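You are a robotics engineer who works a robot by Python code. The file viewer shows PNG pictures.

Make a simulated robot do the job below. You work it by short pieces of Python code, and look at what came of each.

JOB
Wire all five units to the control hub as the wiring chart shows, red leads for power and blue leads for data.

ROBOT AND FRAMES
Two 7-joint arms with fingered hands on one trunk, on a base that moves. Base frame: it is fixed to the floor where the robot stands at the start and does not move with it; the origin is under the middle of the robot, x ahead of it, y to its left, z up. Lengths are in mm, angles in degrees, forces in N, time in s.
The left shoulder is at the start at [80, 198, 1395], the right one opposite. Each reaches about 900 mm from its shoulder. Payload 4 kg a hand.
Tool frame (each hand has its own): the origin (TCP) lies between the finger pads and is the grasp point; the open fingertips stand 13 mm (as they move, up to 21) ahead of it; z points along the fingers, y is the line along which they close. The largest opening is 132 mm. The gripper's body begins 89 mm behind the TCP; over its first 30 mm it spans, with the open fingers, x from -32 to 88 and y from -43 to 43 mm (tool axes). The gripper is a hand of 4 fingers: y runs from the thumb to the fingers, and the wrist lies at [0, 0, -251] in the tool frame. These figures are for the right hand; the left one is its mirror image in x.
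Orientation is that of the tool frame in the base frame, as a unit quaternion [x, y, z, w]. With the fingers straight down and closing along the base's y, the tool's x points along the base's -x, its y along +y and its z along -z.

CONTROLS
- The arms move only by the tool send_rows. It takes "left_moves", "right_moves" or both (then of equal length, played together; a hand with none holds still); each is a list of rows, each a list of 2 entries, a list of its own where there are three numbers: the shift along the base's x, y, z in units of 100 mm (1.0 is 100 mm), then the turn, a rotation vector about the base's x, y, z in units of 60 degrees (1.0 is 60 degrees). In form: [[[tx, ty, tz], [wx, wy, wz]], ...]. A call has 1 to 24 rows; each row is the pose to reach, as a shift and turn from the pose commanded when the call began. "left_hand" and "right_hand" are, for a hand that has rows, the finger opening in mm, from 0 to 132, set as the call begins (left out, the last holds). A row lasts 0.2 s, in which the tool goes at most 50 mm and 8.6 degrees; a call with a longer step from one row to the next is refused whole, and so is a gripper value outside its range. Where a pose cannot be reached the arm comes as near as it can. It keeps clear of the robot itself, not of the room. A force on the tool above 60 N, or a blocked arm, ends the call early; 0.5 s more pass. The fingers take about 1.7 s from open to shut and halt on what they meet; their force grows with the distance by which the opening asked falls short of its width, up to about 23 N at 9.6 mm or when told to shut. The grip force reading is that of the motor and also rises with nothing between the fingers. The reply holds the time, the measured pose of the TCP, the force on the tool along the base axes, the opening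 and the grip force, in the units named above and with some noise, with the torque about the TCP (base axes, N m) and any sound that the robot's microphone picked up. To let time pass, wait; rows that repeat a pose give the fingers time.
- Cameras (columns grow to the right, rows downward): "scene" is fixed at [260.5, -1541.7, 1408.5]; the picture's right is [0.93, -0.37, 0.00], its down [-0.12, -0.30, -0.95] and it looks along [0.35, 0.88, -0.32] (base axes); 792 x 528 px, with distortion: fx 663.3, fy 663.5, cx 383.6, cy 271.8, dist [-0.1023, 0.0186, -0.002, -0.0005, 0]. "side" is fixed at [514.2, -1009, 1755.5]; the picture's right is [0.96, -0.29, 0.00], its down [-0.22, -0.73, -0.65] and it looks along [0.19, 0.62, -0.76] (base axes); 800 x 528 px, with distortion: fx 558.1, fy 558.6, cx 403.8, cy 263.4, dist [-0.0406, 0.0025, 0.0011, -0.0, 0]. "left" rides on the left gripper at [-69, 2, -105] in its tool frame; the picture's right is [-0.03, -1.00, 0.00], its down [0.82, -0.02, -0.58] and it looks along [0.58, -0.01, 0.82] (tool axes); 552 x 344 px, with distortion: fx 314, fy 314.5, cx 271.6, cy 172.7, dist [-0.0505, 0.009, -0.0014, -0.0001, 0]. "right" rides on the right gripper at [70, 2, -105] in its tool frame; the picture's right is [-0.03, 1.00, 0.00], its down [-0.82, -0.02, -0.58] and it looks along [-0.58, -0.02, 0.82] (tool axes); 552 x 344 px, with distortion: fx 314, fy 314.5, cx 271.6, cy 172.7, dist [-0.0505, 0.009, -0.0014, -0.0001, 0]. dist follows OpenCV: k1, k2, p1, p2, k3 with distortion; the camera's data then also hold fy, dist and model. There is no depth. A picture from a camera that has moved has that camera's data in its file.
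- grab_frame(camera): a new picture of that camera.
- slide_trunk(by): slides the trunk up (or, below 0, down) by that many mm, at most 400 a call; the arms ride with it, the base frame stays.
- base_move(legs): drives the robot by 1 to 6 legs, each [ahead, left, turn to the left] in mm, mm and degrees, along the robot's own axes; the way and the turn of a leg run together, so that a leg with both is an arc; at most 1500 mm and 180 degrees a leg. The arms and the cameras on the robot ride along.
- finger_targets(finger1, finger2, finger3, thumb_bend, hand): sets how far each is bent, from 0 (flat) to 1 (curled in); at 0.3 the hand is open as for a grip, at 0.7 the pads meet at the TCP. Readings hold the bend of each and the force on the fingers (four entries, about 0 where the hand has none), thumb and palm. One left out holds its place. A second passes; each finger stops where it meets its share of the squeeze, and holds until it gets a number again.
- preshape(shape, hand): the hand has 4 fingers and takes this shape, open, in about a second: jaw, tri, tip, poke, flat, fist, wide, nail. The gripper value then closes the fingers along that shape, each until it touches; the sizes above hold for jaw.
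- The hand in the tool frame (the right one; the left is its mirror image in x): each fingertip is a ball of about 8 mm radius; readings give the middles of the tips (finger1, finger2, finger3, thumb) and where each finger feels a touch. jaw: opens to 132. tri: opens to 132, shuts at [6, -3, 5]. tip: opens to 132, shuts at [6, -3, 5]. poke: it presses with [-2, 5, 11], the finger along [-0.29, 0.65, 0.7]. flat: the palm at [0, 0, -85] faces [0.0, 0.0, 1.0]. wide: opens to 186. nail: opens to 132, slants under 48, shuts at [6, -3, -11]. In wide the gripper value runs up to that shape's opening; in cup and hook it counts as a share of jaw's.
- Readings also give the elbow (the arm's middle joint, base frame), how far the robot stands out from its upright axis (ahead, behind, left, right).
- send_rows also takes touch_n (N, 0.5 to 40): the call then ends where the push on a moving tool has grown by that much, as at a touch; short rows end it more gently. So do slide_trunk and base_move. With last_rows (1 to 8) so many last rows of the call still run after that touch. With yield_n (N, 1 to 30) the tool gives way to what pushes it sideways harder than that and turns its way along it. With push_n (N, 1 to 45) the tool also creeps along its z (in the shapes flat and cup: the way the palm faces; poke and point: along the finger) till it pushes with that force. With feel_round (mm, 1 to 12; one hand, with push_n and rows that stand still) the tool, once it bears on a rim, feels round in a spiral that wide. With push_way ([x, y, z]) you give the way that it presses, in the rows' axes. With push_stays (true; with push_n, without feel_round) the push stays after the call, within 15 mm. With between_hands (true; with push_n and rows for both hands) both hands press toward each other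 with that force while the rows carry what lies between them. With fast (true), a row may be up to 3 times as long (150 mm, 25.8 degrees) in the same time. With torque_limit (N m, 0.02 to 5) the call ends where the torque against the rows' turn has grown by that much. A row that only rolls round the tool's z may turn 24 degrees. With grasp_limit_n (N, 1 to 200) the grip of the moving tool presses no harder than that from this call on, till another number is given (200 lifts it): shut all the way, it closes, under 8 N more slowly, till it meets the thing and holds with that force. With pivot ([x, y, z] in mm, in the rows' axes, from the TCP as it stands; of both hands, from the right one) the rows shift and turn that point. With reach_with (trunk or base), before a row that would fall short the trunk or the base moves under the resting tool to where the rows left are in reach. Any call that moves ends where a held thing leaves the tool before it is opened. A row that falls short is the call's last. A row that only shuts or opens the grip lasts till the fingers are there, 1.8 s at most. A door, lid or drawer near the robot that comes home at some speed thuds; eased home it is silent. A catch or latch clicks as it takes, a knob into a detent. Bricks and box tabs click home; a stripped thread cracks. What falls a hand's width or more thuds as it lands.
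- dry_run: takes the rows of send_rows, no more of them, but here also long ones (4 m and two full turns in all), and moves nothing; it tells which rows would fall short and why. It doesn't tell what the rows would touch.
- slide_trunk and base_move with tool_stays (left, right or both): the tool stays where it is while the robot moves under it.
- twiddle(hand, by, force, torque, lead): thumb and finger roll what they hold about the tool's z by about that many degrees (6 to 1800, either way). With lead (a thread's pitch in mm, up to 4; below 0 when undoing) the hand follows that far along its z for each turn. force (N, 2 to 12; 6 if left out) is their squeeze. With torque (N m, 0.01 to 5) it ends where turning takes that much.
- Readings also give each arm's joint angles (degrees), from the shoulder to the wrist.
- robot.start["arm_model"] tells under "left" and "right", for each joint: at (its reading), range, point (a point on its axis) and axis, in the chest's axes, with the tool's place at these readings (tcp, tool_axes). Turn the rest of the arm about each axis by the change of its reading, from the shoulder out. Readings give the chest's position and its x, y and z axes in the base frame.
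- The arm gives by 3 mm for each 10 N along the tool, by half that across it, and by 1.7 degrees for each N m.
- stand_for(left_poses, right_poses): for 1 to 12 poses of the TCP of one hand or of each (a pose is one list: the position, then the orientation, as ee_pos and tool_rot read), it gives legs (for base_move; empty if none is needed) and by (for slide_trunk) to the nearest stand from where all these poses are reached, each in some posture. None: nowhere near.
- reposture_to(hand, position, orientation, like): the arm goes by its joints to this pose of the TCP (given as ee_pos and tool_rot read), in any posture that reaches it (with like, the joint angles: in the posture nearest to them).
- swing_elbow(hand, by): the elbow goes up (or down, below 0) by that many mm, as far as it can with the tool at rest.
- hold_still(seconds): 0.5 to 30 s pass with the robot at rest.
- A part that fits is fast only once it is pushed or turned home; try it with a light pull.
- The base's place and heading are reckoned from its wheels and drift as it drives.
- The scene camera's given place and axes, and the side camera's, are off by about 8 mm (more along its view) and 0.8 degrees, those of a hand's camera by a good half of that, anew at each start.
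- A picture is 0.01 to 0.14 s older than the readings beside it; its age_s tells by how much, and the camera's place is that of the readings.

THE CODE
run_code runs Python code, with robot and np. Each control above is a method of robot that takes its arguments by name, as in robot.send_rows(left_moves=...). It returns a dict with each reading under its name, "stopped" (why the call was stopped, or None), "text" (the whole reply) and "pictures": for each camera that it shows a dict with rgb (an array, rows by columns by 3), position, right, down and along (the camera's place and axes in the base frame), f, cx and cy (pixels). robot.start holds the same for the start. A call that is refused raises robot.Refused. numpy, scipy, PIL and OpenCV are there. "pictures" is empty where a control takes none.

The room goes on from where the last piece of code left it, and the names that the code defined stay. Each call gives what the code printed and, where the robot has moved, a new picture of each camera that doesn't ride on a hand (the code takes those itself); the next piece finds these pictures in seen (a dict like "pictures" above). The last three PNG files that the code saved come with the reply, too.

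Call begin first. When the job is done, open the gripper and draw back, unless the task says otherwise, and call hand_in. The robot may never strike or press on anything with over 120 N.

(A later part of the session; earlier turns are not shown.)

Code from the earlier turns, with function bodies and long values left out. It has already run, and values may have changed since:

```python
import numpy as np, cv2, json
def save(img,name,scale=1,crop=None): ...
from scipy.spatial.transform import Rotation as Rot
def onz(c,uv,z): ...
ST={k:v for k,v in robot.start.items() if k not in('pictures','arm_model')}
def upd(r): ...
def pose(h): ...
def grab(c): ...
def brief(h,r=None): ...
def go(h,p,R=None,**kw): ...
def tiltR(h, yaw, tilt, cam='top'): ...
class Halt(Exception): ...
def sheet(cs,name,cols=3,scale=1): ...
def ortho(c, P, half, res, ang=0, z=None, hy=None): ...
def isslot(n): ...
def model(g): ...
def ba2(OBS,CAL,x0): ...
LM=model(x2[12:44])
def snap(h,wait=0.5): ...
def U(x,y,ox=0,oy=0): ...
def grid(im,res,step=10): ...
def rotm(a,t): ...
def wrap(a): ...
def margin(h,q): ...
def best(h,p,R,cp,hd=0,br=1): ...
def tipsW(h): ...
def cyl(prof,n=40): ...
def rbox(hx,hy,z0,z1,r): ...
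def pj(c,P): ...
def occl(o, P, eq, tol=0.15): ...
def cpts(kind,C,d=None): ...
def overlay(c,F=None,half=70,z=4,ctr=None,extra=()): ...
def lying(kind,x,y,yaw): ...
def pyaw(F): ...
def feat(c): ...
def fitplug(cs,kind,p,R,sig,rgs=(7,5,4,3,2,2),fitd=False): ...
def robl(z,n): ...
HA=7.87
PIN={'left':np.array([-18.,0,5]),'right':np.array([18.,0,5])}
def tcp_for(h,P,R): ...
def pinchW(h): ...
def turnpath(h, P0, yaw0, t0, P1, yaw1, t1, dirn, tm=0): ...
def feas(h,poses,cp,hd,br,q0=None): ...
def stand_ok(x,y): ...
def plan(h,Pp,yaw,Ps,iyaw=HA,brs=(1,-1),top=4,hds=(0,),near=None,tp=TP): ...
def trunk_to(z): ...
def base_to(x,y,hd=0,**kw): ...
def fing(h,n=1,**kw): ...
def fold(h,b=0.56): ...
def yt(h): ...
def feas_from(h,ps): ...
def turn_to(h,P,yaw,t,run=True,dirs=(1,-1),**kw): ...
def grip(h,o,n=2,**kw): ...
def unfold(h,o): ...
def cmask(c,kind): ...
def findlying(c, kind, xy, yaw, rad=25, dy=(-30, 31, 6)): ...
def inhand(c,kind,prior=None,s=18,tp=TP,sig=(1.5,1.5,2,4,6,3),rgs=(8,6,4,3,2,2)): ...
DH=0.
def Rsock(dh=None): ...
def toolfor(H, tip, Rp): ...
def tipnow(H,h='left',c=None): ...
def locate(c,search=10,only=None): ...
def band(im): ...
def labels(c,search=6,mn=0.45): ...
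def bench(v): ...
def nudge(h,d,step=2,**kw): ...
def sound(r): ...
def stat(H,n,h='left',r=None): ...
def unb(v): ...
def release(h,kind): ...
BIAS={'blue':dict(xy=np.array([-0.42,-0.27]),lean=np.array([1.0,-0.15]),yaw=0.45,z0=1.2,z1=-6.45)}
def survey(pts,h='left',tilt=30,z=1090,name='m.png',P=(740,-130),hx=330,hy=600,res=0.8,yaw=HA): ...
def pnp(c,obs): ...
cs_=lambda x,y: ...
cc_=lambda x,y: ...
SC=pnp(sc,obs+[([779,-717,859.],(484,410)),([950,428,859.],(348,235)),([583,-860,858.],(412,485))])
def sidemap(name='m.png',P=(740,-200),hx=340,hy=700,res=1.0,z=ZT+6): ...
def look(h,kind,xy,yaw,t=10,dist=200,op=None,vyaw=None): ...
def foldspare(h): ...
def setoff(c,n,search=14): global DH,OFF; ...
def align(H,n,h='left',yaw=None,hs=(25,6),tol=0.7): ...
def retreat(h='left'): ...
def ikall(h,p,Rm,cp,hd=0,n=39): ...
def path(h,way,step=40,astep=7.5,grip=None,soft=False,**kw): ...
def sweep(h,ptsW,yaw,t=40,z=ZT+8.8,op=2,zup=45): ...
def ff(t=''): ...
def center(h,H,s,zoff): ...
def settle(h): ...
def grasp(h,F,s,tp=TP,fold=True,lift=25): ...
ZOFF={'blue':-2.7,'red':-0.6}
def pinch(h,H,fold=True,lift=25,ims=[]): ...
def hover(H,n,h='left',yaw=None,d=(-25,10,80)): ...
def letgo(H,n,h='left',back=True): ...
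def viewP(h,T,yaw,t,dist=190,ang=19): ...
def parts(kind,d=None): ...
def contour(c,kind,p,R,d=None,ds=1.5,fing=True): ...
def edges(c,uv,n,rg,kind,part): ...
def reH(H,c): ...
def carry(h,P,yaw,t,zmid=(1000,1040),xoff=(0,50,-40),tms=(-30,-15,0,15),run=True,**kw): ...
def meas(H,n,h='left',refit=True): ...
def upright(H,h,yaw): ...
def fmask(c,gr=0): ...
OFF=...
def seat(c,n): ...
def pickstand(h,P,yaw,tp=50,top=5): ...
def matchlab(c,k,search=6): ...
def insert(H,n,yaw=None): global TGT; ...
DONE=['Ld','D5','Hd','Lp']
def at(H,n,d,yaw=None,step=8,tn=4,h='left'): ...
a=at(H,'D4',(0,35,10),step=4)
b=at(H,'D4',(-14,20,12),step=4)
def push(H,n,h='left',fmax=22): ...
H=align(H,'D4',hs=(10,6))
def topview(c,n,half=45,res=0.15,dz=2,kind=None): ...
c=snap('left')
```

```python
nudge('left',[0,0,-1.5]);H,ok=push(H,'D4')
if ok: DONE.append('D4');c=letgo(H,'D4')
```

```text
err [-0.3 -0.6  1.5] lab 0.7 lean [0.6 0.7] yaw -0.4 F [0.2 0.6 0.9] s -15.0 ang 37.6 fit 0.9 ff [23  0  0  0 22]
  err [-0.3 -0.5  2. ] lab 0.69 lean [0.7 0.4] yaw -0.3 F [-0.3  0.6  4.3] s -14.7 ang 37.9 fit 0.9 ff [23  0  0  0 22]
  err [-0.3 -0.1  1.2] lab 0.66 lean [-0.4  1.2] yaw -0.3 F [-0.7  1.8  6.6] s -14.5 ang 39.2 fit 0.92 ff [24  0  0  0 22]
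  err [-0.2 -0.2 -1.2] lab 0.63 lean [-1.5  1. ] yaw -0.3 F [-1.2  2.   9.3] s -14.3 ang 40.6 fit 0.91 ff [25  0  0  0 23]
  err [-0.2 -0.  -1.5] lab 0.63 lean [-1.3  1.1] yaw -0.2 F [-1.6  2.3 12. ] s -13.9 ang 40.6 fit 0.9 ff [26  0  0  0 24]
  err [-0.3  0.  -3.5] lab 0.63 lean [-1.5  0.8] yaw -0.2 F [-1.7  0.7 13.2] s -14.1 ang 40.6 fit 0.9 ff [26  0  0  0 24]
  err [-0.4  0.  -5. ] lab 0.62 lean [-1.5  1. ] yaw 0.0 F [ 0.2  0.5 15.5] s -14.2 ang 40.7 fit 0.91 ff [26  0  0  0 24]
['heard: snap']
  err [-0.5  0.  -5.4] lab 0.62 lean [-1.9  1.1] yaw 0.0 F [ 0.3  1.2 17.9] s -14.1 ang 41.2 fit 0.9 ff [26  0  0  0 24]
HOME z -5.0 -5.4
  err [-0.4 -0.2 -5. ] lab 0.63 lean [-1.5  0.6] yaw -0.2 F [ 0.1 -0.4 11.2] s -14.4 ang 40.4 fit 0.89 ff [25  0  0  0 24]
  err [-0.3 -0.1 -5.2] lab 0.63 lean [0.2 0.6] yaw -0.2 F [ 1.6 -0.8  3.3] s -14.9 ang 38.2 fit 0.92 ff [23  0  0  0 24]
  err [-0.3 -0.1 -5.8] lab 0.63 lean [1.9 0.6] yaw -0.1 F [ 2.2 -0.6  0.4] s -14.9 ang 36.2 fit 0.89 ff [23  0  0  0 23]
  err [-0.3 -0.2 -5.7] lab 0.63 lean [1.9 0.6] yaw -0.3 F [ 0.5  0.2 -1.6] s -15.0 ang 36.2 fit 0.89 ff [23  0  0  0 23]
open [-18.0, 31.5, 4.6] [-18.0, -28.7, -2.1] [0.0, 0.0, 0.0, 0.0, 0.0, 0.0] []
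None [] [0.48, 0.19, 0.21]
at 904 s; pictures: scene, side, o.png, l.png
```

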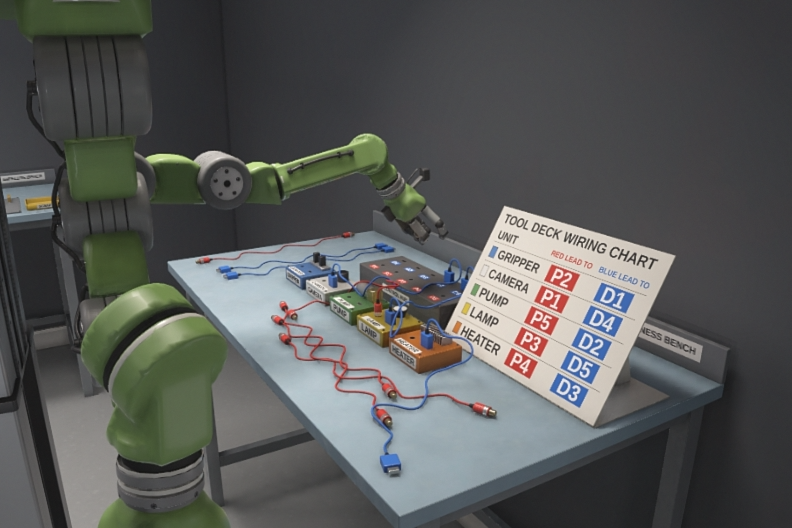

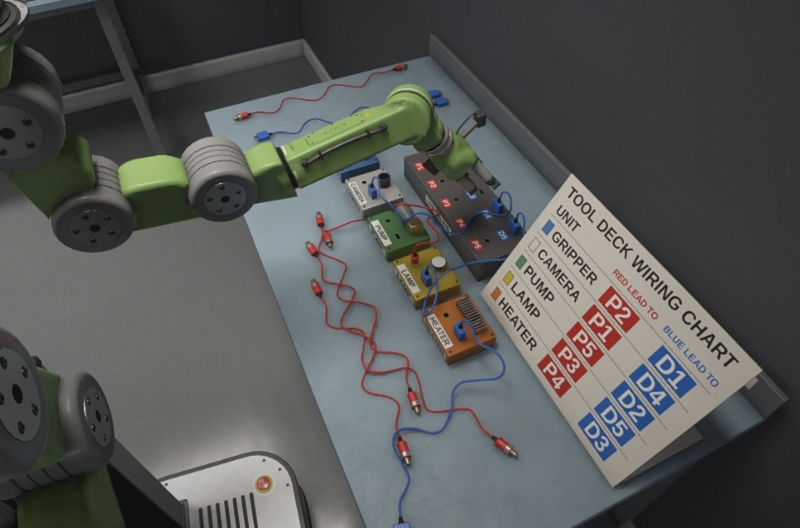

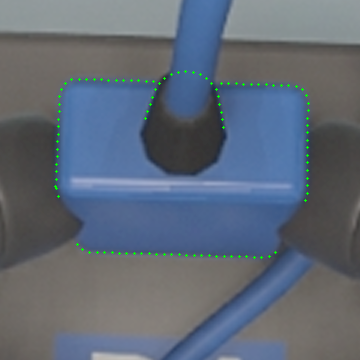

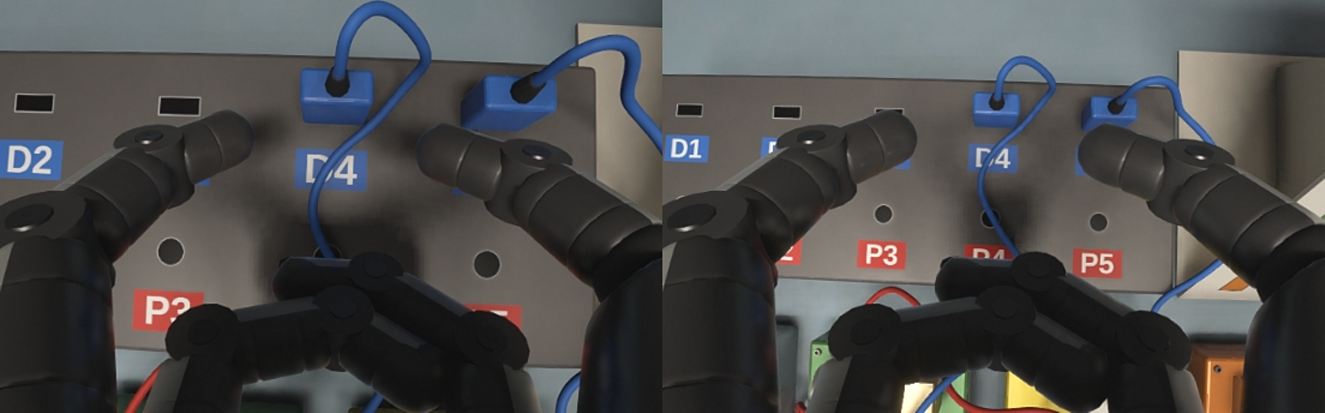

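```python
go('left',pose('left')[0]+[-90,0,50]);unfold('left',38)
trunk_to(1410);base_to(228,-495)
carry('left',[620,-740,1010],-99,15,zmid=(1050,1080),xoff=(0,-40,40),step=40,astep=7.5)
p=onz(SC,(391,463),858);print(p)
F=look('left','blue',(577,-797),-99,t=15,op=38);save(F['c'],'v.png',1.0)
H=grasp('left',F,18.3,49)
```

```text
base [227.6, -498.3, 0.2] chest [235.0, -495.4, 1408.1]
carry [[15.5, -287.0, 0.0, 1050.0, 40.0, 0.0], [14.4, -287.0, 0.0, 1050.0, 40.0, -0.2]]
[ 578.19 -800.84  858.  ]
turn [(38, 0, 0)]
turn [(44, 0, 0)]
lying [ 576.58 -825.71  858.34] -99.7 score 0.92 0.24 0.8
turn [(44, -1, 0)]
pre [ 0.11  0.6  -1.3 ] -100.1 0.2 0.92
down False [-0.52 -0.52 -0.57] [0.1, 0.0, 0.1, 0.0, 0.0, 0.1]
inhand pinch in plug [ -2.69  -0.37 -17.88] ang 40.0 side -0.3 roll -0.1 0.44 0.86 [0.06 0.04 0.18 0.21 0.14 0.16]
grip [9.7, 0.1, 0.0, 0.0, 9.8, 0.0] 10.1 [-18.8, 18.4, 4.4] [-18.0, -17.3, 5.8] 5.3 -5.7
Traceback (most recent call last):
  File "code91", line 7, in <module>
    H=grasp('left',F,18.3,49)
  File "code60", line 22, in grasp
    return pinch(h,H,fold,lift,ims)
  File "code60", line 26, in pinch
    if ST[h+'_finger forces'][0]<16: save(snap(h),'l.png',1.5);raise Halt('no grip')
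                                                               ^^^^^^^^^^^^^^^^^^^^^
Halt: no grip
at 949 s; pictures: scene, side, v.png, l.png
```

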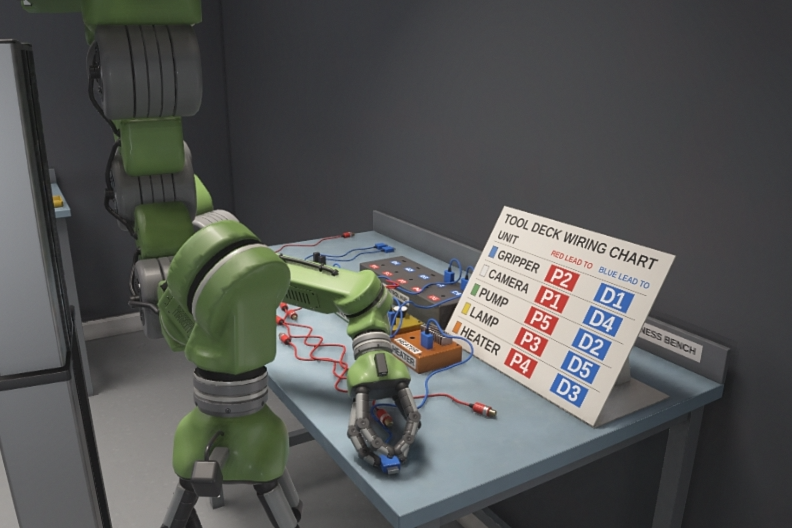

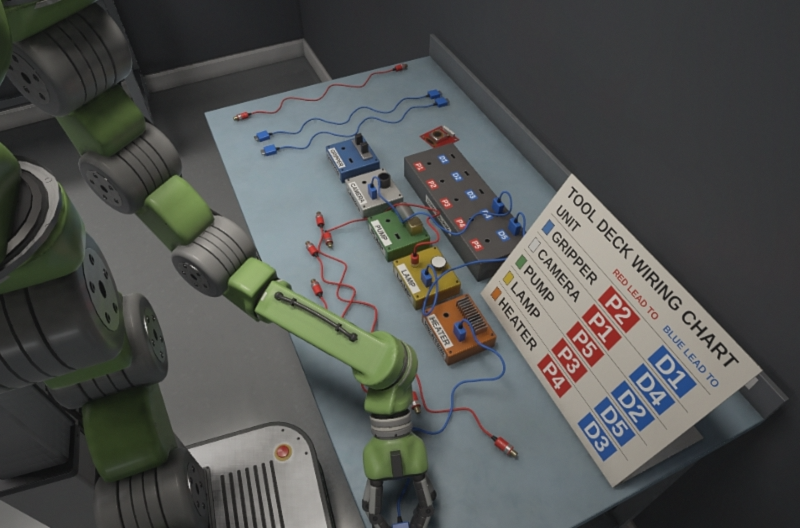

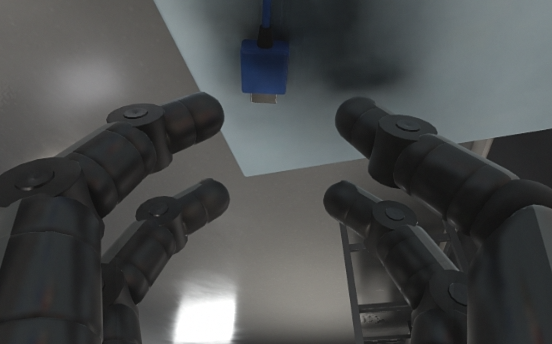

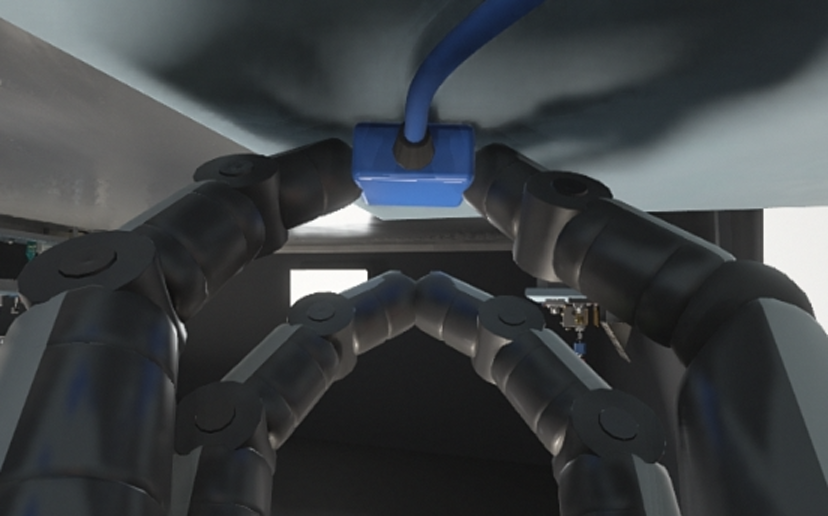

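```python
def regrip(h,kind,s,tp=None,Hp=None):
    grip(h,36 if kind=='blue' else 28);upd(robot.hold_still(seconds=1.0));yaw,t=yt(h)
    if tp is not None:
        R=tiltR(h,yaw,tp,'low');r=go(h,tcp_for(h,pinchW(h)+[0,0,.3],R),R,step=1,astep=1,touch_n=2,soft=True);print('tilt',r['stopped']);t=yt(h)[1]
    c=snap(h);H=inhand(c,kind,s=s+1,tp=t,sig=(2,2,2,3,2,2));H=center(h,H,s,ZOFF[kind]);return pinch(h,H)
def center(h,H,s,zoff):
    for it in range(4):
        q=H['Rl'].inv().apply(PIN[h]-H['pl']);d=np.array([zoff,0,-s])-q
        if abs(d[0])<.6 and abs(d[1])<.7 and -1.2<d[2]<.5: break
        nudge(h,H['R'].apply(d),step=1.5);c=snap(h);H=inhand(c,H['kind'],(H['pl']-H['Rl'].apply(d),H['Rl']),sig=(2,2,2,3,2,2),rgs=(6,4,3,2))
    return H
H=regrip('left','blue',17,52)
```

```text
tilt None
inhand pinch in plug [ -3.12  -0.03 -16.72] ang 37.7 side -0.5 roll -0.5 0.36 0.85 [0.05 0.04 0.18 0.21 0.13 0.16]
grip [11.8, 0.0, 0.0, 0.0, 11.8, 0.0] 13.2 [-18.1, 18.6, 5.3] [-18.4, -18.2, 5.2] 3.6 -7.8
Traceback (most recent call last):
  File "code92", line 13, in <module>
    H=regrip('left','blue',17,52)
  File "code92", line 6, in regrip
    c=snap(h);H=inhand(c,kind,s=s+1,tp=t,sig=(2,2,2,3,2,2));H=center(h,H,s,ZOFF[kind]);return pinch(h,H)
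                                                                                              ~~~~~^^^^^
  File "code60", line 26, in pinch
    if ST[h+'_finger forces'][0]<16: save(snap(h),'l.png',1.5);raise Halt('no grip')
                                                               ^^^^^^^^^^^^^^^^^^^^^
Halt: no grip
at 960 s; pictures: scene, side, l.png
```

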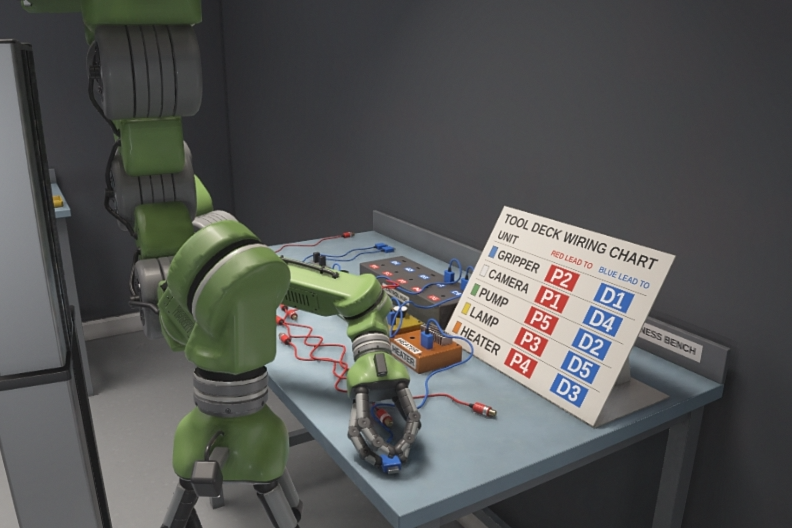

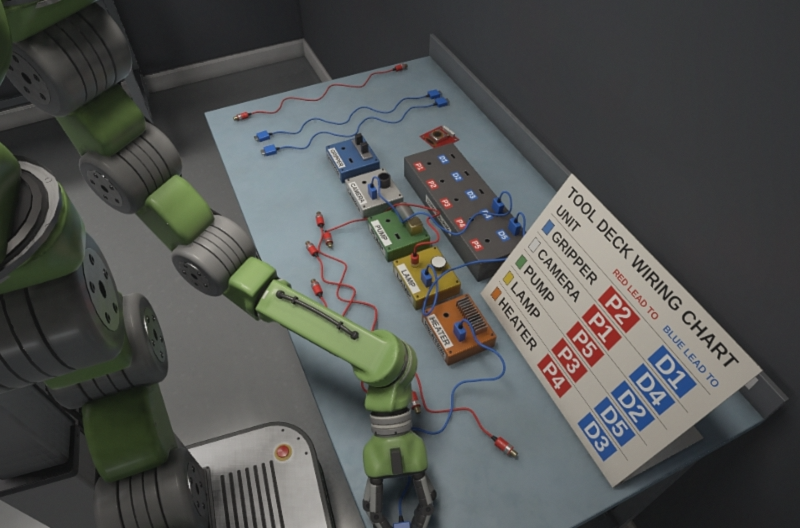

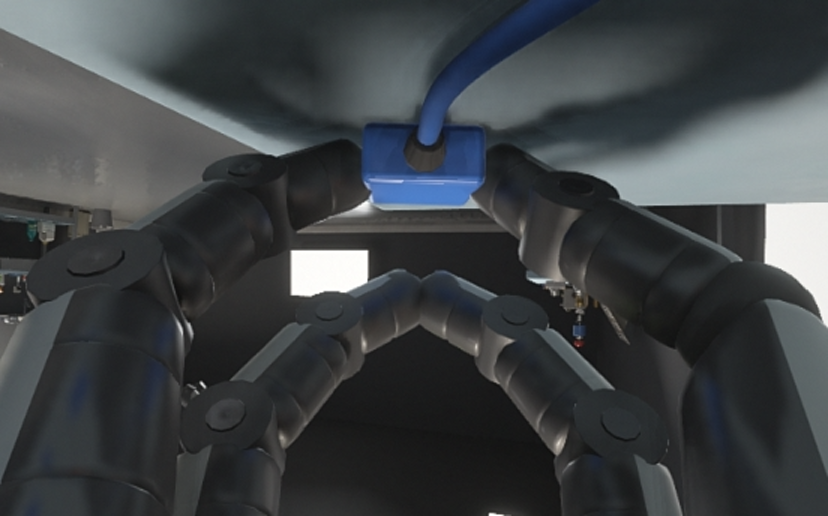

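```python
grip('left',34);upd(robot.hold_still(seconds=1.0))
for o in(24,20,16,12):
    grip('left',o,3);upd(robot.hold_still(seconds=1.0));ff(o)
c=snap('left');H=inhand(c,'blue',s=15.5,tp=52)
```

```text
24 [2.2, 0.0, 0.0, 0.1, 2.2, 0.1] 1.7 [-18.4, 19.5, 5.1] [-18.7, -18.1, 5.9] 14.8 -15.4
20 [4.7, 0.1, 0.1, 0.0, 4.6, 0.1] 2.4 [-18.4, 19.5, 5.1] [-18.7, -18.1, 5.9] 9.9 -11.9
16 [6.7, 0.1, 0.0, 0.1, 6.7, 0.1] 5.2 [-18.4, 19.5, 5.1] [-18.3, -18.5, 5.7] 7.5 -7.9
12 [12.3, 0.0, 0.0, 0.1, 12.4, 0.0] 11.8 [-18.3, 18.8, 4.8] [-18.3, -18.5, 5.7] 5.9 -7.3
inhand pinch in plug [ -2.24   0.11 -15.75] ang 37.4 side 1.0 roll -0.2 0.26 0.86 [0.05 0.05 0.18 0.26 0.13 0.16]
at 972 s; pictures: scene, side
```

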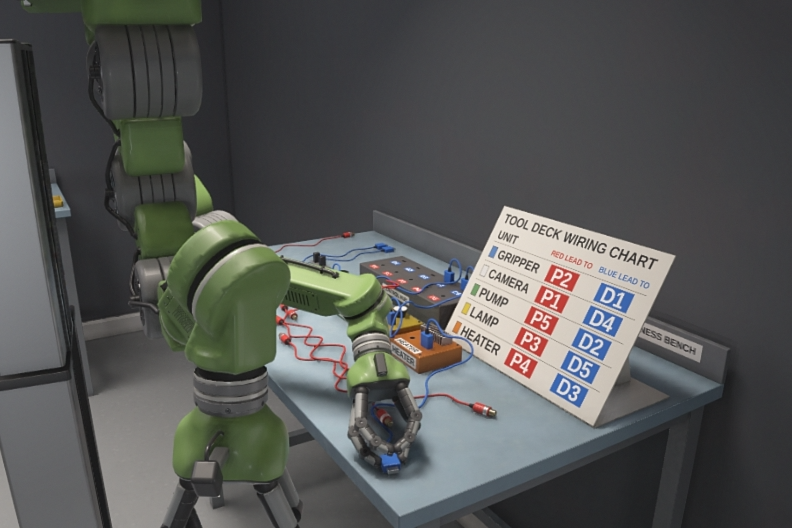

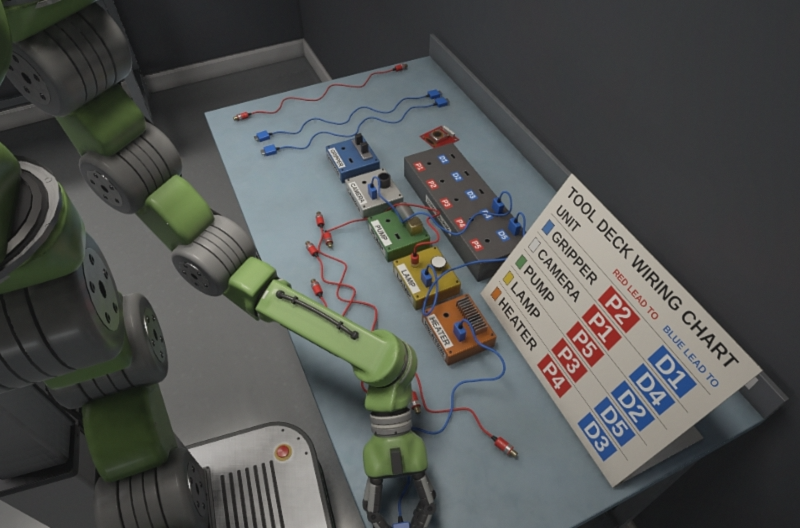

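```python
for o in(8,4,0):
    grip('left',o,3);upd(robot.hold_still(seconds=1.0));ff(o)
```

```text
8 [20.6, 0.0, 0.0, 0.0, 20.6, 0.0] 19.7 [-17.5, 17.5, 5.0] [-18.6, -16.7, 4.2] 3.8 -5.9
4 [22.9, 0.0, 0.0, 0.0, 22.9, 0.0] 22.4 [-17.5, 17.5, 5.0] [-18.6, -16.7, 4.2] 3.8 -5.9
0 [22.9, 0.0, 0.0, 0.0, 22.8, 0.1] 22.7 [-17.5, 17.5, 5.0] [-18.6, -16.7, 4.2] 3.8 -5.9
at 977 s; pictures: scene, side
```

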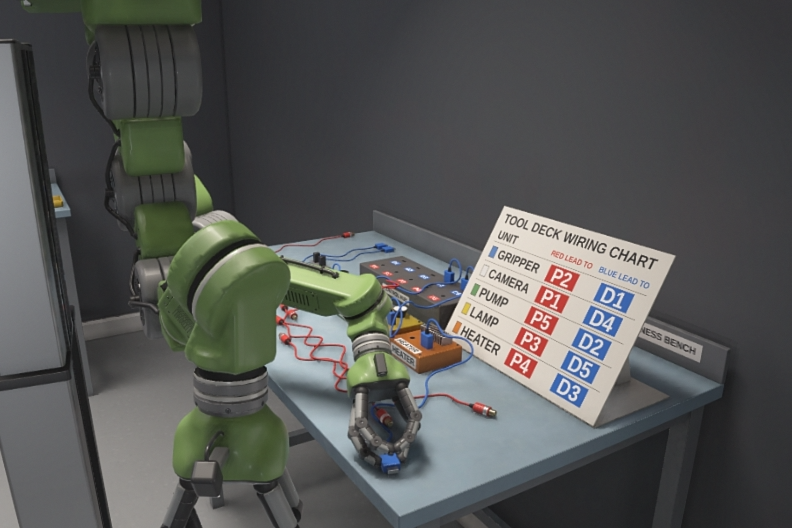

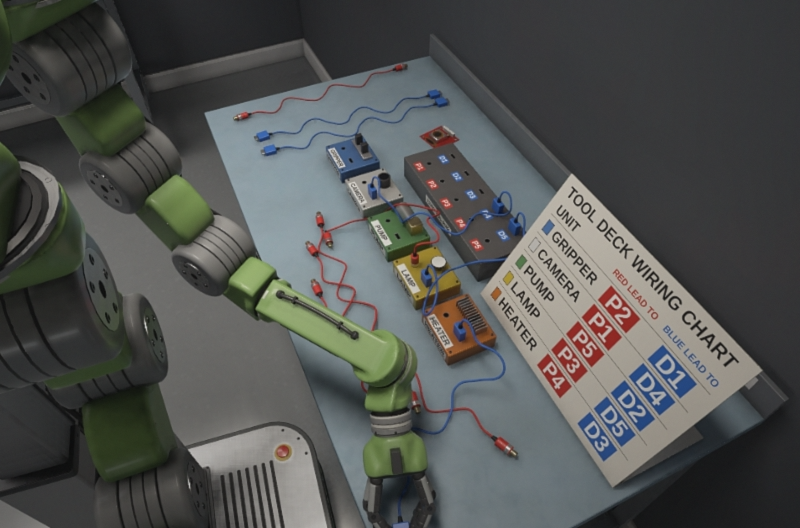

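```python
def pinch(h,H,fold=True,lift=25,ims=[]):
    kind=H['kind']
    for o in((24,20,16,12,8,4,0) if kind=='blue' else (16,12,8,4,0)):
        grip(h,o,3);upd(robot.hold_still(seconds=0.8))
    settle(h)
    if ST[h+'_finger forces'][0]<16: save(snap(h),'l.png',1.5);raise Halt('no grip')
    return lifted(h,H,fold,lift,ims)
def lifted(h,H,fold=True,lift=25,ims=[]):
    kind=H['kind'];go(h,pose(h)[0]+[0,0,lift],step=8);settle(h)
    if ST[h+'_finger forces'][0]<16: save(snap(h),'l.png',1.5);raise Halt('grip fell')
    if fold: foldspare(h)
    c=snap(h);H=inhand(c,kind,(H['pl']-H['Rl'].apply([0,0,1.2]),H['Rl']),sig=(1.5,1.5,1.5 if kind=='blue' else .3,4,3,3));save(np.hstack(ims+[overlay(c,H,60,3)]),'o.png');return H
H=lifted('left',H)
turn_to('left',[620,-730,980],-99,30,step=20)
carry('left',[780,-400,1100],HA+180,-37,zmid=(1070,1100),xoff=(0,-40,30))
print(ST['left_wrist_force'])
TGT='D3';r=go('left',*toolfor(H,LM['D3']+OFF+unb([-30,0,100]),upright(H,'left',HA)),step=10,touch_n=5,soft=True);print(r['stopped'])
c=snap('left');H=reH(H,c);setoff(c,'D3');save(c,'v.png',1.2);print(ST['left_mean force'])
```

```text
grip [22.9, 0.0, 0.0, 0.0, 23.0, 0.0] 22.7 [-17.5, 17.5, 5.0] [-18.6, -16.7, 4.2] 3.8 -5.9
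fold [18.6, 9.9, -15.2] [22.9, 0.1, 0.0, 0.0, 22.9, 0.0]
inhand pinch in plug [ -2.1   -0.54 -15.84] ang 37.9 side 0.6 roll -0.4 0.3 0.89 [0.05 0.06 0.19 0.31 0.13 0.17]
turn [(40, 1, 0)]
carry [[1.7, 286.7, 0.0, 1070.0, 30.0, -0.2], [0.8, 286.7, 0.0, 1070.0, 30.0, 0.2]]
[-0.6, 1.0, -0.4]
None
inhand pinch in plug [ -2.04  -0.44 -15.38] ang 39.1 side 1.2 roll -0.2 0.32 0.85 [0.06 0.06 0.19 0.26 0.16 0.18]
seen {'D1': [6.74, -21.46], 'P2': [5.84, -20.5], 'P3': [4.95, -20.63]}
labels {'P2': ([5.86, -20.25], 0.98), 'D3': ([4.95, -21.42], 0.77), 'P4': ([4.04, -20.3], 0.86)}
OFF [  5.06 -21.54   0.  ] DH -0.78
[-0.14, -0.28, -0.27]
at 1016 s; pictures: scene, side, o.png, v.png
```

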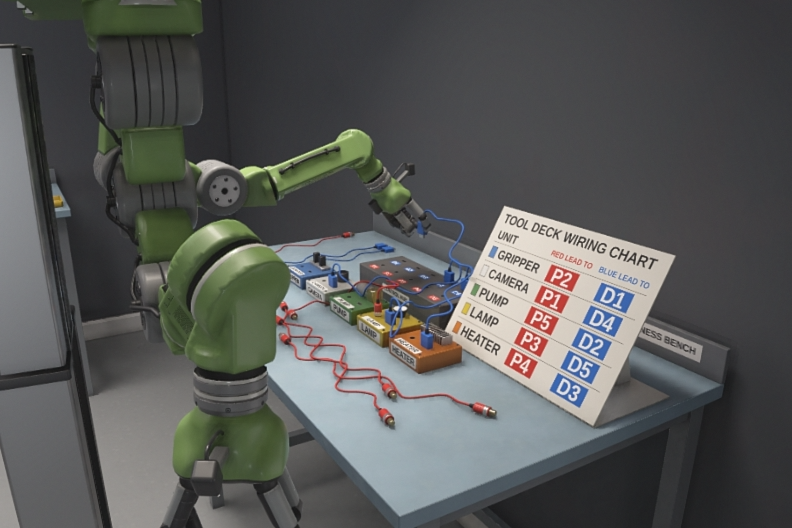

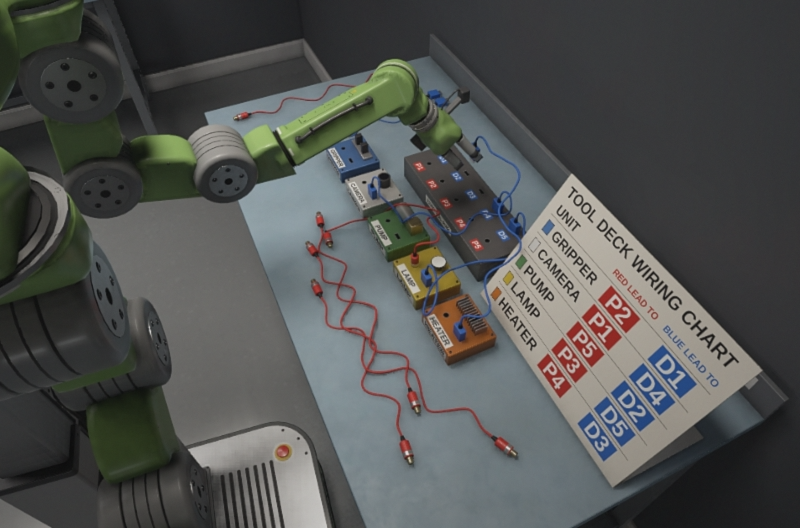

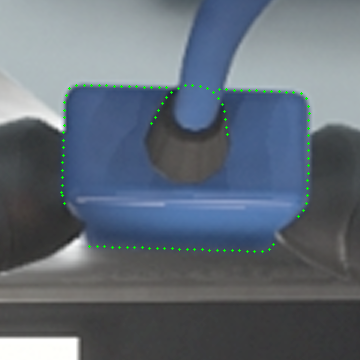

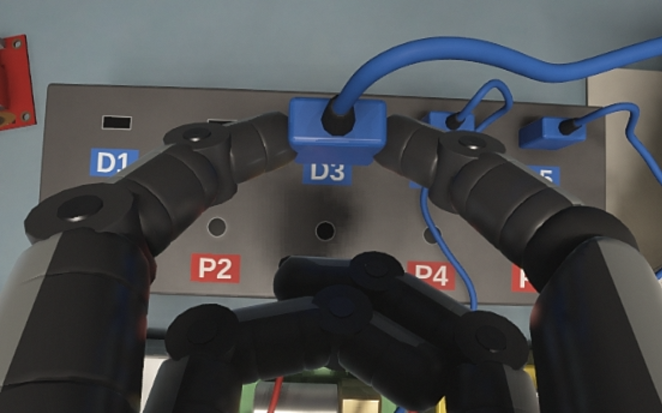

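```python
H=insert(H,'D3')
```

```text
err [-1.5  0.1 25.4] lab 0.91 lean [-0.6 -0.1] yaw -0.6 F [ 0.1  0.2 -0. ] s -15.2 ang 39.5 fit 0.9 ff [23  0  0  0 23]
  err [-0.4 -2.1  5.8] lab 0.85 lean [ 0.6 -0.2] yaw -0.6 F [ 0.2  0.  -0.2] s -15.3 ang 38.8 fit 0.9 ff [23  0  0  0 23]
  err [-0.2 -0.1  5.8] lab 0.84 lean [ 0.6 -0.3] yaw -0.6 F [ 0.1  0.3 -0.5] s -15.3 ang 38.8 fit 0.9 ff [23  0  0  0 23]
  err [-0.3  0.3  2. ] lab 0.81 lean [-1.4 -0.2] yaw -0.7 F [-0.8 -0.7  0.2] s -15.3 ang 40.8 fit 0.92 ff [23  0  0  0 24]
  err [-0.3  0.5  1.1] lab 0.8 lean [-1.9 -0.5] yaw -0.5 F [-0.5 -1.1  4.4] s -14.9 ang 41.7 fit 0.91 ff [23  0  0  0 25]
  err [-0.4  0.4  0.6] lab 0.79 lean [-0.8 -0.3] yaw -0.5 F [-1.1 -0.5  6.8] s -14.7 ang 40.8 fit 0.92 ff [24  0  0  0 24]
  err [-0.4  0.3 -0.9] lab 0.79 lean [ 0.6 -0.5] yaw -0.4 F [-1.1  0.   8.1] s -14.4 ang 39.6 fit 0.92 ff [24  0  0  0 25]
  err [-0.4  0.3 -1.1] lab 0.79 lean [-0.1 -0.6] yaw -0.1 F [-1.9  0.2 11.8] s -14.1 ang 40.7 fit 0.91 ff [25  0  0  0 25]
  err [-0.4  0.1 -4.7] lab 0.83 lean [-0.  -0.6] yaw -0.3 F [-1.3 -0.2 12.4] s -14.2 ang 40.3 fit 0.91 ff [25  0  0  0 25]
['heard: snap']
  err [-0.5  0.2 -4.5] lab 0.82 lean [-0.9 -0.5] yaw -0.3 F [-0.8 -0.4 16.5] s -14.2 ang 41.3 fit 0.92 ff [25  0  0  0 25]
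HOME z -4.7 -4.5
  err [-0.5  0.2 -5.1] lab 0.84 lean [ 0.6 -0.7] yaw -0.3 F [-0.4 -0.1  7.4] s -14.4 ang 39.4 fit 0.91 ff [24  0  0  0 25]
  err [-0.4  0.  -5.6] lab 0.84 lean [ 1.  -0.8] yaw -0.5 F [0.3 0.3 1.8] s -14.7 ang 38.4 fit 0.91 ff [24  0  0  0 24]
  err [-0.4  0.2 -5.2] lab 0.83 lean [ 1.9 -0.5] yaw -0.6 F [ 1.3 -0.4  0. ] s -14.9 ang 37.5 fit 0.89 ff [23  0  0  0 24]
  err [-0.4  0.2 -5.2] lab 0.84 lean [ 1.8 -0.2] yaw -0.5 F [ 0.5 -0.2 -1.4] s -15.1 ang 37.5 fit 0.9 ff [23  0  0  0 23]
open [-18.3, 31.3, 4.8] [-18.8, -31.1, 0.2] [0.0, 0.0, 0.0, 0.0, 0.1, 0.0] []
None [] [-0.29, -0.06, -0.03]
at 1050 s; pictures: scene, side, o.png, l.png
```

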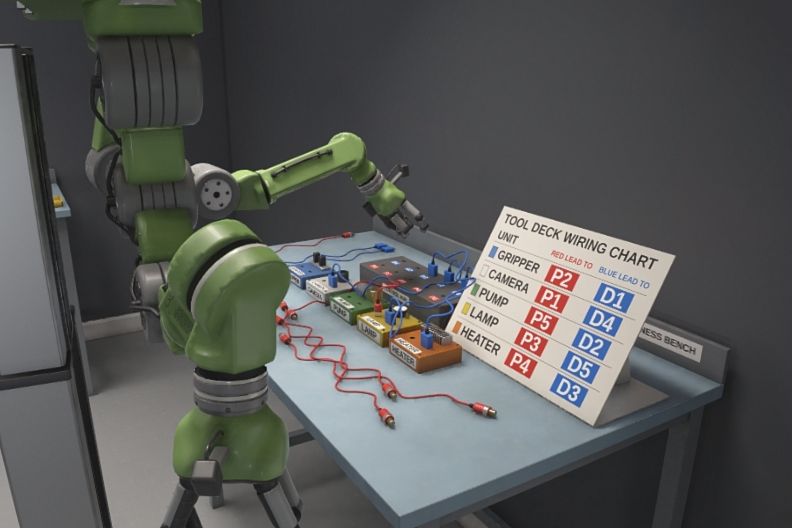

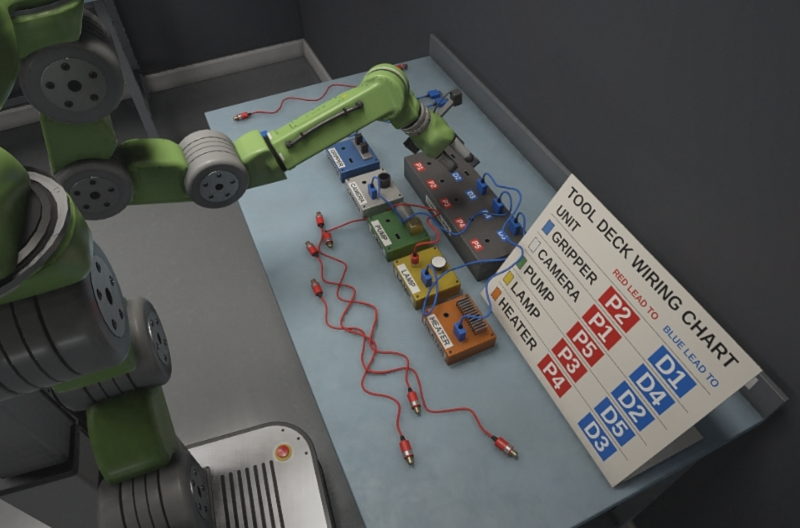

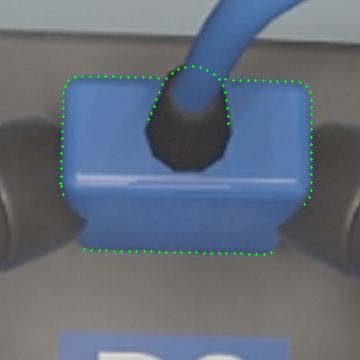

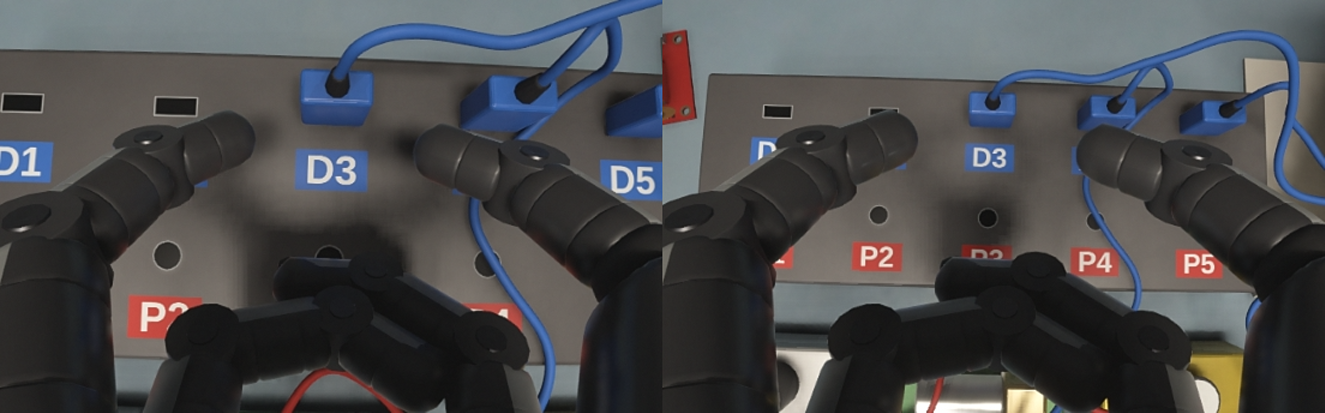

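```python
turn_to('left',LM['D4']+OFF+unb([-85,15,80]),HA+180,-62)
c=snap('left');setoff(c,'D4',6);Fs=[]
for n in('D3','D4','D5'): TGT=n;Fs.append(seat(c,n))
save(c,'l.png',1.5);save(np.hstack([overlay(c,f,45,4) for f in Fs]),'o.png')
```

```text
turn [(32, 0, 0)]
seen {'D2': [6.33, -19.69], 'P3': [5.47, -18.79]}
labels {'P3': ([5.39, -18.56], 0.91), 'P4': ([4.5, -18.58], 0.81), 'D4': ([4.52, -19.45], 0.82), 'P5': ([3.71, -18.65], 0.95)}
OFF [  4.66 -19.75   0.  ] DH -0.74
D3 shoulder [-0.   -0.01  0.78] lean [-0.04  0.7 ] 0.89 None
D4 shoulder [-0.74 -0.2   1.19] lean [-1.25  2.06] 0.82 0.82
D5 shoulder [-0.95  0.11  0.29] lean [-1.73  0.22] 0.93 None
at 1053 s; pictures: scene, side, l.png, o.png
```

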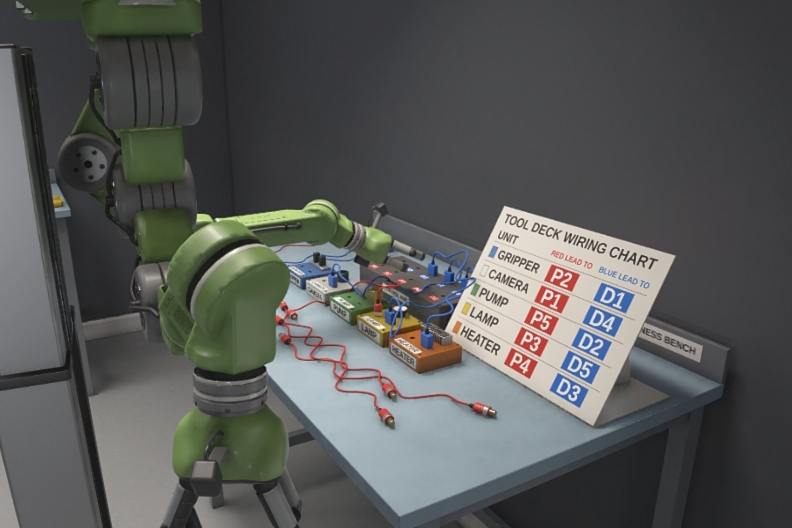

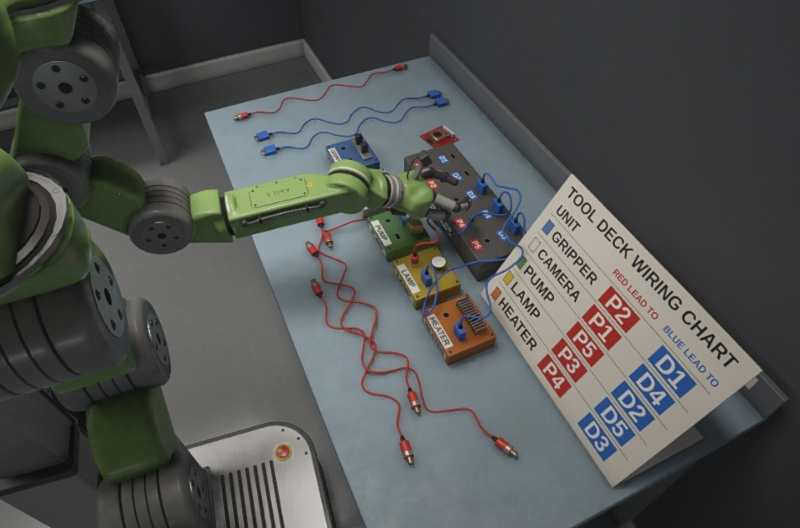

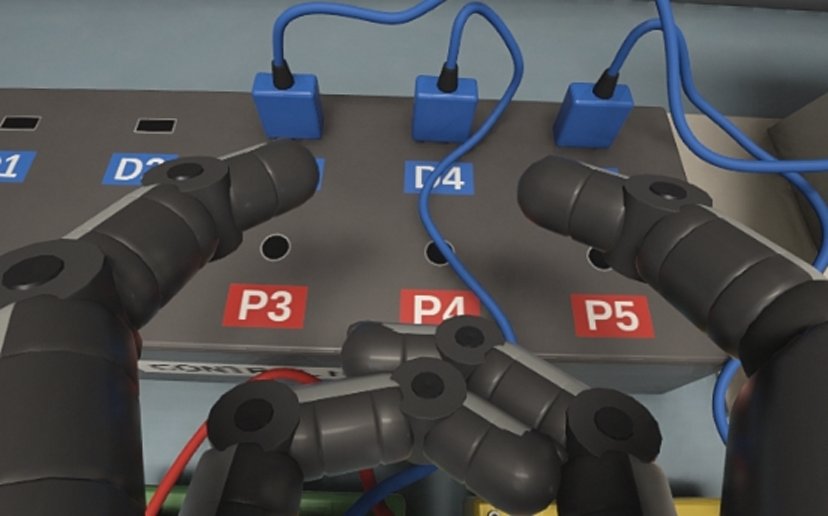

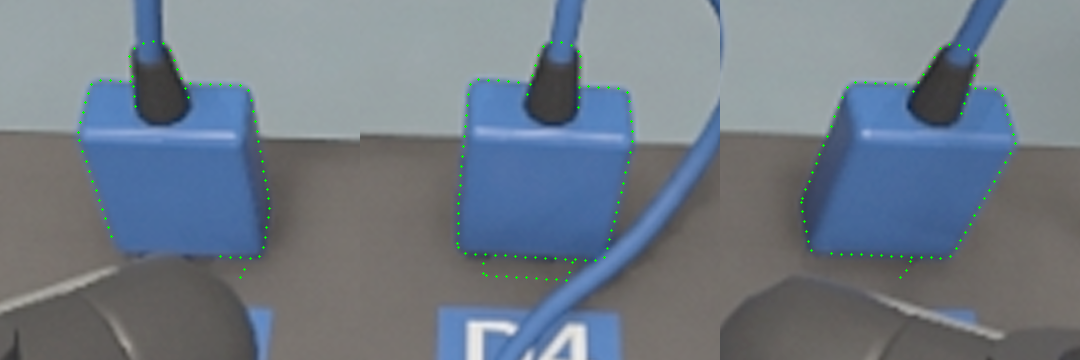

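```python
turn_to('left',[820,-200,1070],HA+180,-40);unfold('left',35)
carry('left',[860,-150,1100],3,25,zmid=(1060,1090),xoff=(0,-40),step=40,astep=7.5)
base_to(248,-60);trunk_to(1340)
F=look('left','blue',(1008,224),3,t=22,dist=185,op=35);save(F['c'],'v.png',1.0)
H=grasp('left',F,17,51)
```

```text
turn [(27, 0, 0)]
carry [[12.1, -184.8, -15.0, 1060.0, 0.0, 0.2], [9.6, -184.8, -15.0, 1060.0, 0.0, 0.0]]
base [252.3, -61.7, -0.2] chest [257.0, -59.2, 1389.7]
turn [(39, 0, 0)]
turn [(40, 0, 0)]
lying [1031.58  210.31  857.09] 7.1 score 0.85 0.24 0.87
turn [(41, 4, 0)]
pre [-0.96 -0.3  -0.18] 6.9 0.18 0.91
down False [2.19 0.85 1.16] [0.0, 0.1, 0.0, 0.0, 0.0, 0.0]
inhand pinch in plug [ -4.26  -0.43 -15.23] ang 38.4 side -0.0 roll 0.1 0.19 0.91 [0.05 0.03 0.15 0.17 0.14 0.16]
inhand pinch in plug [ -2.73   0.1  -17.02] ang 38.8 side -0.1 roll 0.2 0.23 0.9 [0.05 0.04 0.17 0.2  0.14 0.17]
grip [22.5, 0.1, 0.0, 0.0, 22.6, 0.0] 23.0 [-18.6, 16.6, 4.9] [-17.3, -17.8, 5.0] 4.7 -4.8
grip [22.6, 0.0, 0.0, 0.0, 22.5, 0.0] 22.9 [-18.6, 16.6, 4.9] [-17.3, -17.8, 5.0] 4.7 -4.8
fold [18.0, 8.7, -15.8] [22.5, 0.0, 0.0, 0.0, 22.5, 0.1]
inhand pinch in plug [ -2.13  -0.8  -16.33] ang 38.5 side 1.0 roll -0.6 0.34 0.88 [0.07 0.06 0.23 0.26 0.15 0.18]
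at 1114 s; pictures: scene, side, v.png, o.png
```

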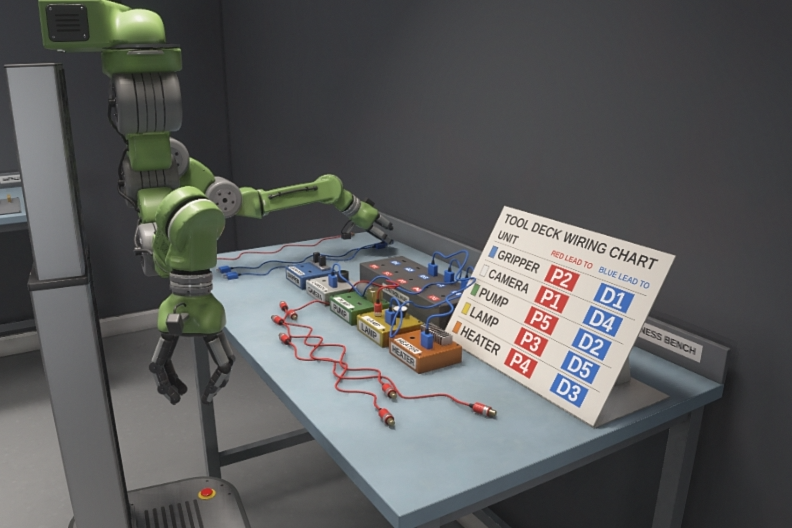

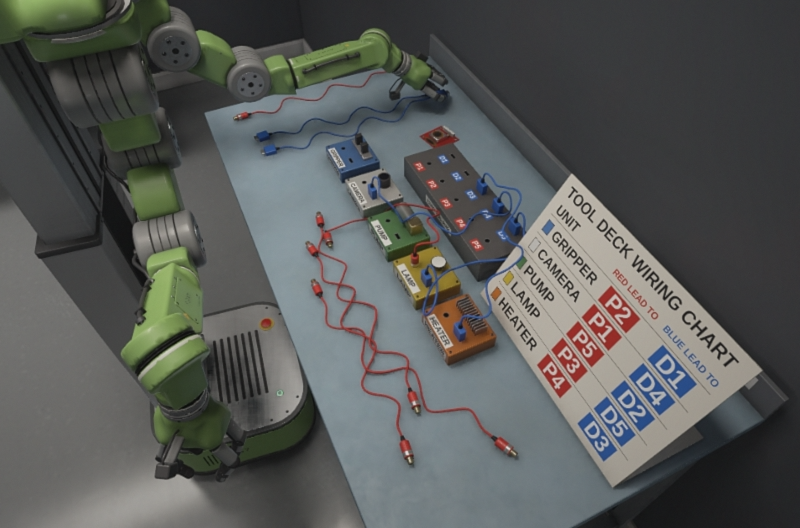

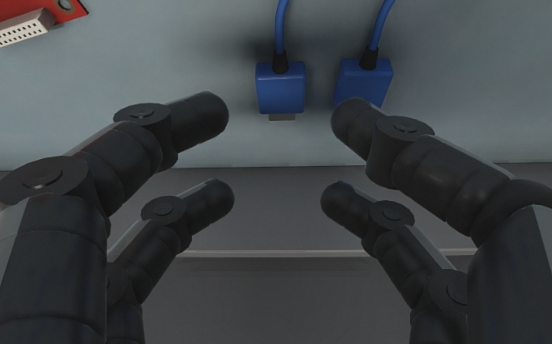

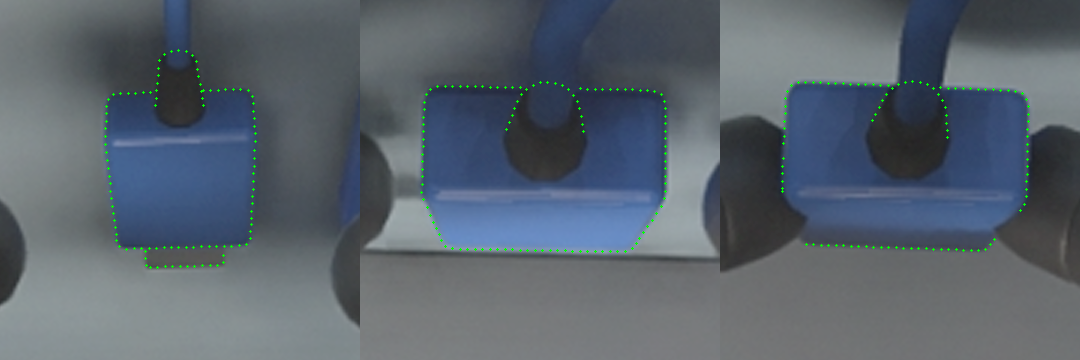

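```python
turn_to('left',[930,215,1010],5,40,step=20);turn_to('left',[850,210,1080],5,28,step=20)
trunk_to(1380);base_to(60,-330);brief('left')
carry('left',[610,-310,970],HA+180-30,-25,zmid=(1040,1070));brief('left')
turn_to('left',[670,-270,1000],HA+180,-38,step=20)
TGT='Ud';H=hover(H,'Ud')
```

```text
turn [(50, -2, 0)]
turn [(28, 0, 0)]
base [67.6, -326.6, -0.1] chest [68.7, -331.5, 1377.5]
left t 1122.4 pos [ 671.5  -57.9 1135.5] z [ 0.47  0.04 -0.88] y [ 0.09 -1.   -0.  ] F [0.2, -0.1, -0.7] open 20.4 ff [22.8, 0.1, 0.0, 0.0, 22.7, 0.0] J [9.1, 2.5, 60.3, 72.8, 54.1, -137.5, -40.6] stop None
carry [[13.9, 152.6, 0.0, 1040.0, 50.0, 0.2], [12.3, 152.6, -15.0, 1040.0, 50.0, -0.2]]
left t 1131.8 pos [ 594.  -300.9  966.5] z [ 0.39 -0.15 -0.91] y [0.37 0.93 0.  ] F [1.3, 0.3, 0.6] open 20.4 ff [22.8, 0.0, 0.0, 0.0, 22.7, 0.0] J [-20.4, -33.2, 87.6, 49.2, 28.8, -93.9, 116.6] stop None
turn [(22, 30, 0)]
inhand pinch in plug [ -2.04  -0.76 -16.14] ang 40.5 side 1.4 roll -0.8 0.29 0.92 [0.06 0.05 0.19 0.22 0.14 0.17]
seen {'Cp': [12.04, -14.89], 'Lp': [16.52, -29.38]}
labels {'C': ([11.5, -14.64], 0.85), 'U': ([8.59, -15.0], 0.95)}
OFF [  8.21 -15.59   0.  ] DH -1.2
at 1136 s; pictures: scene, side, v.png
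```

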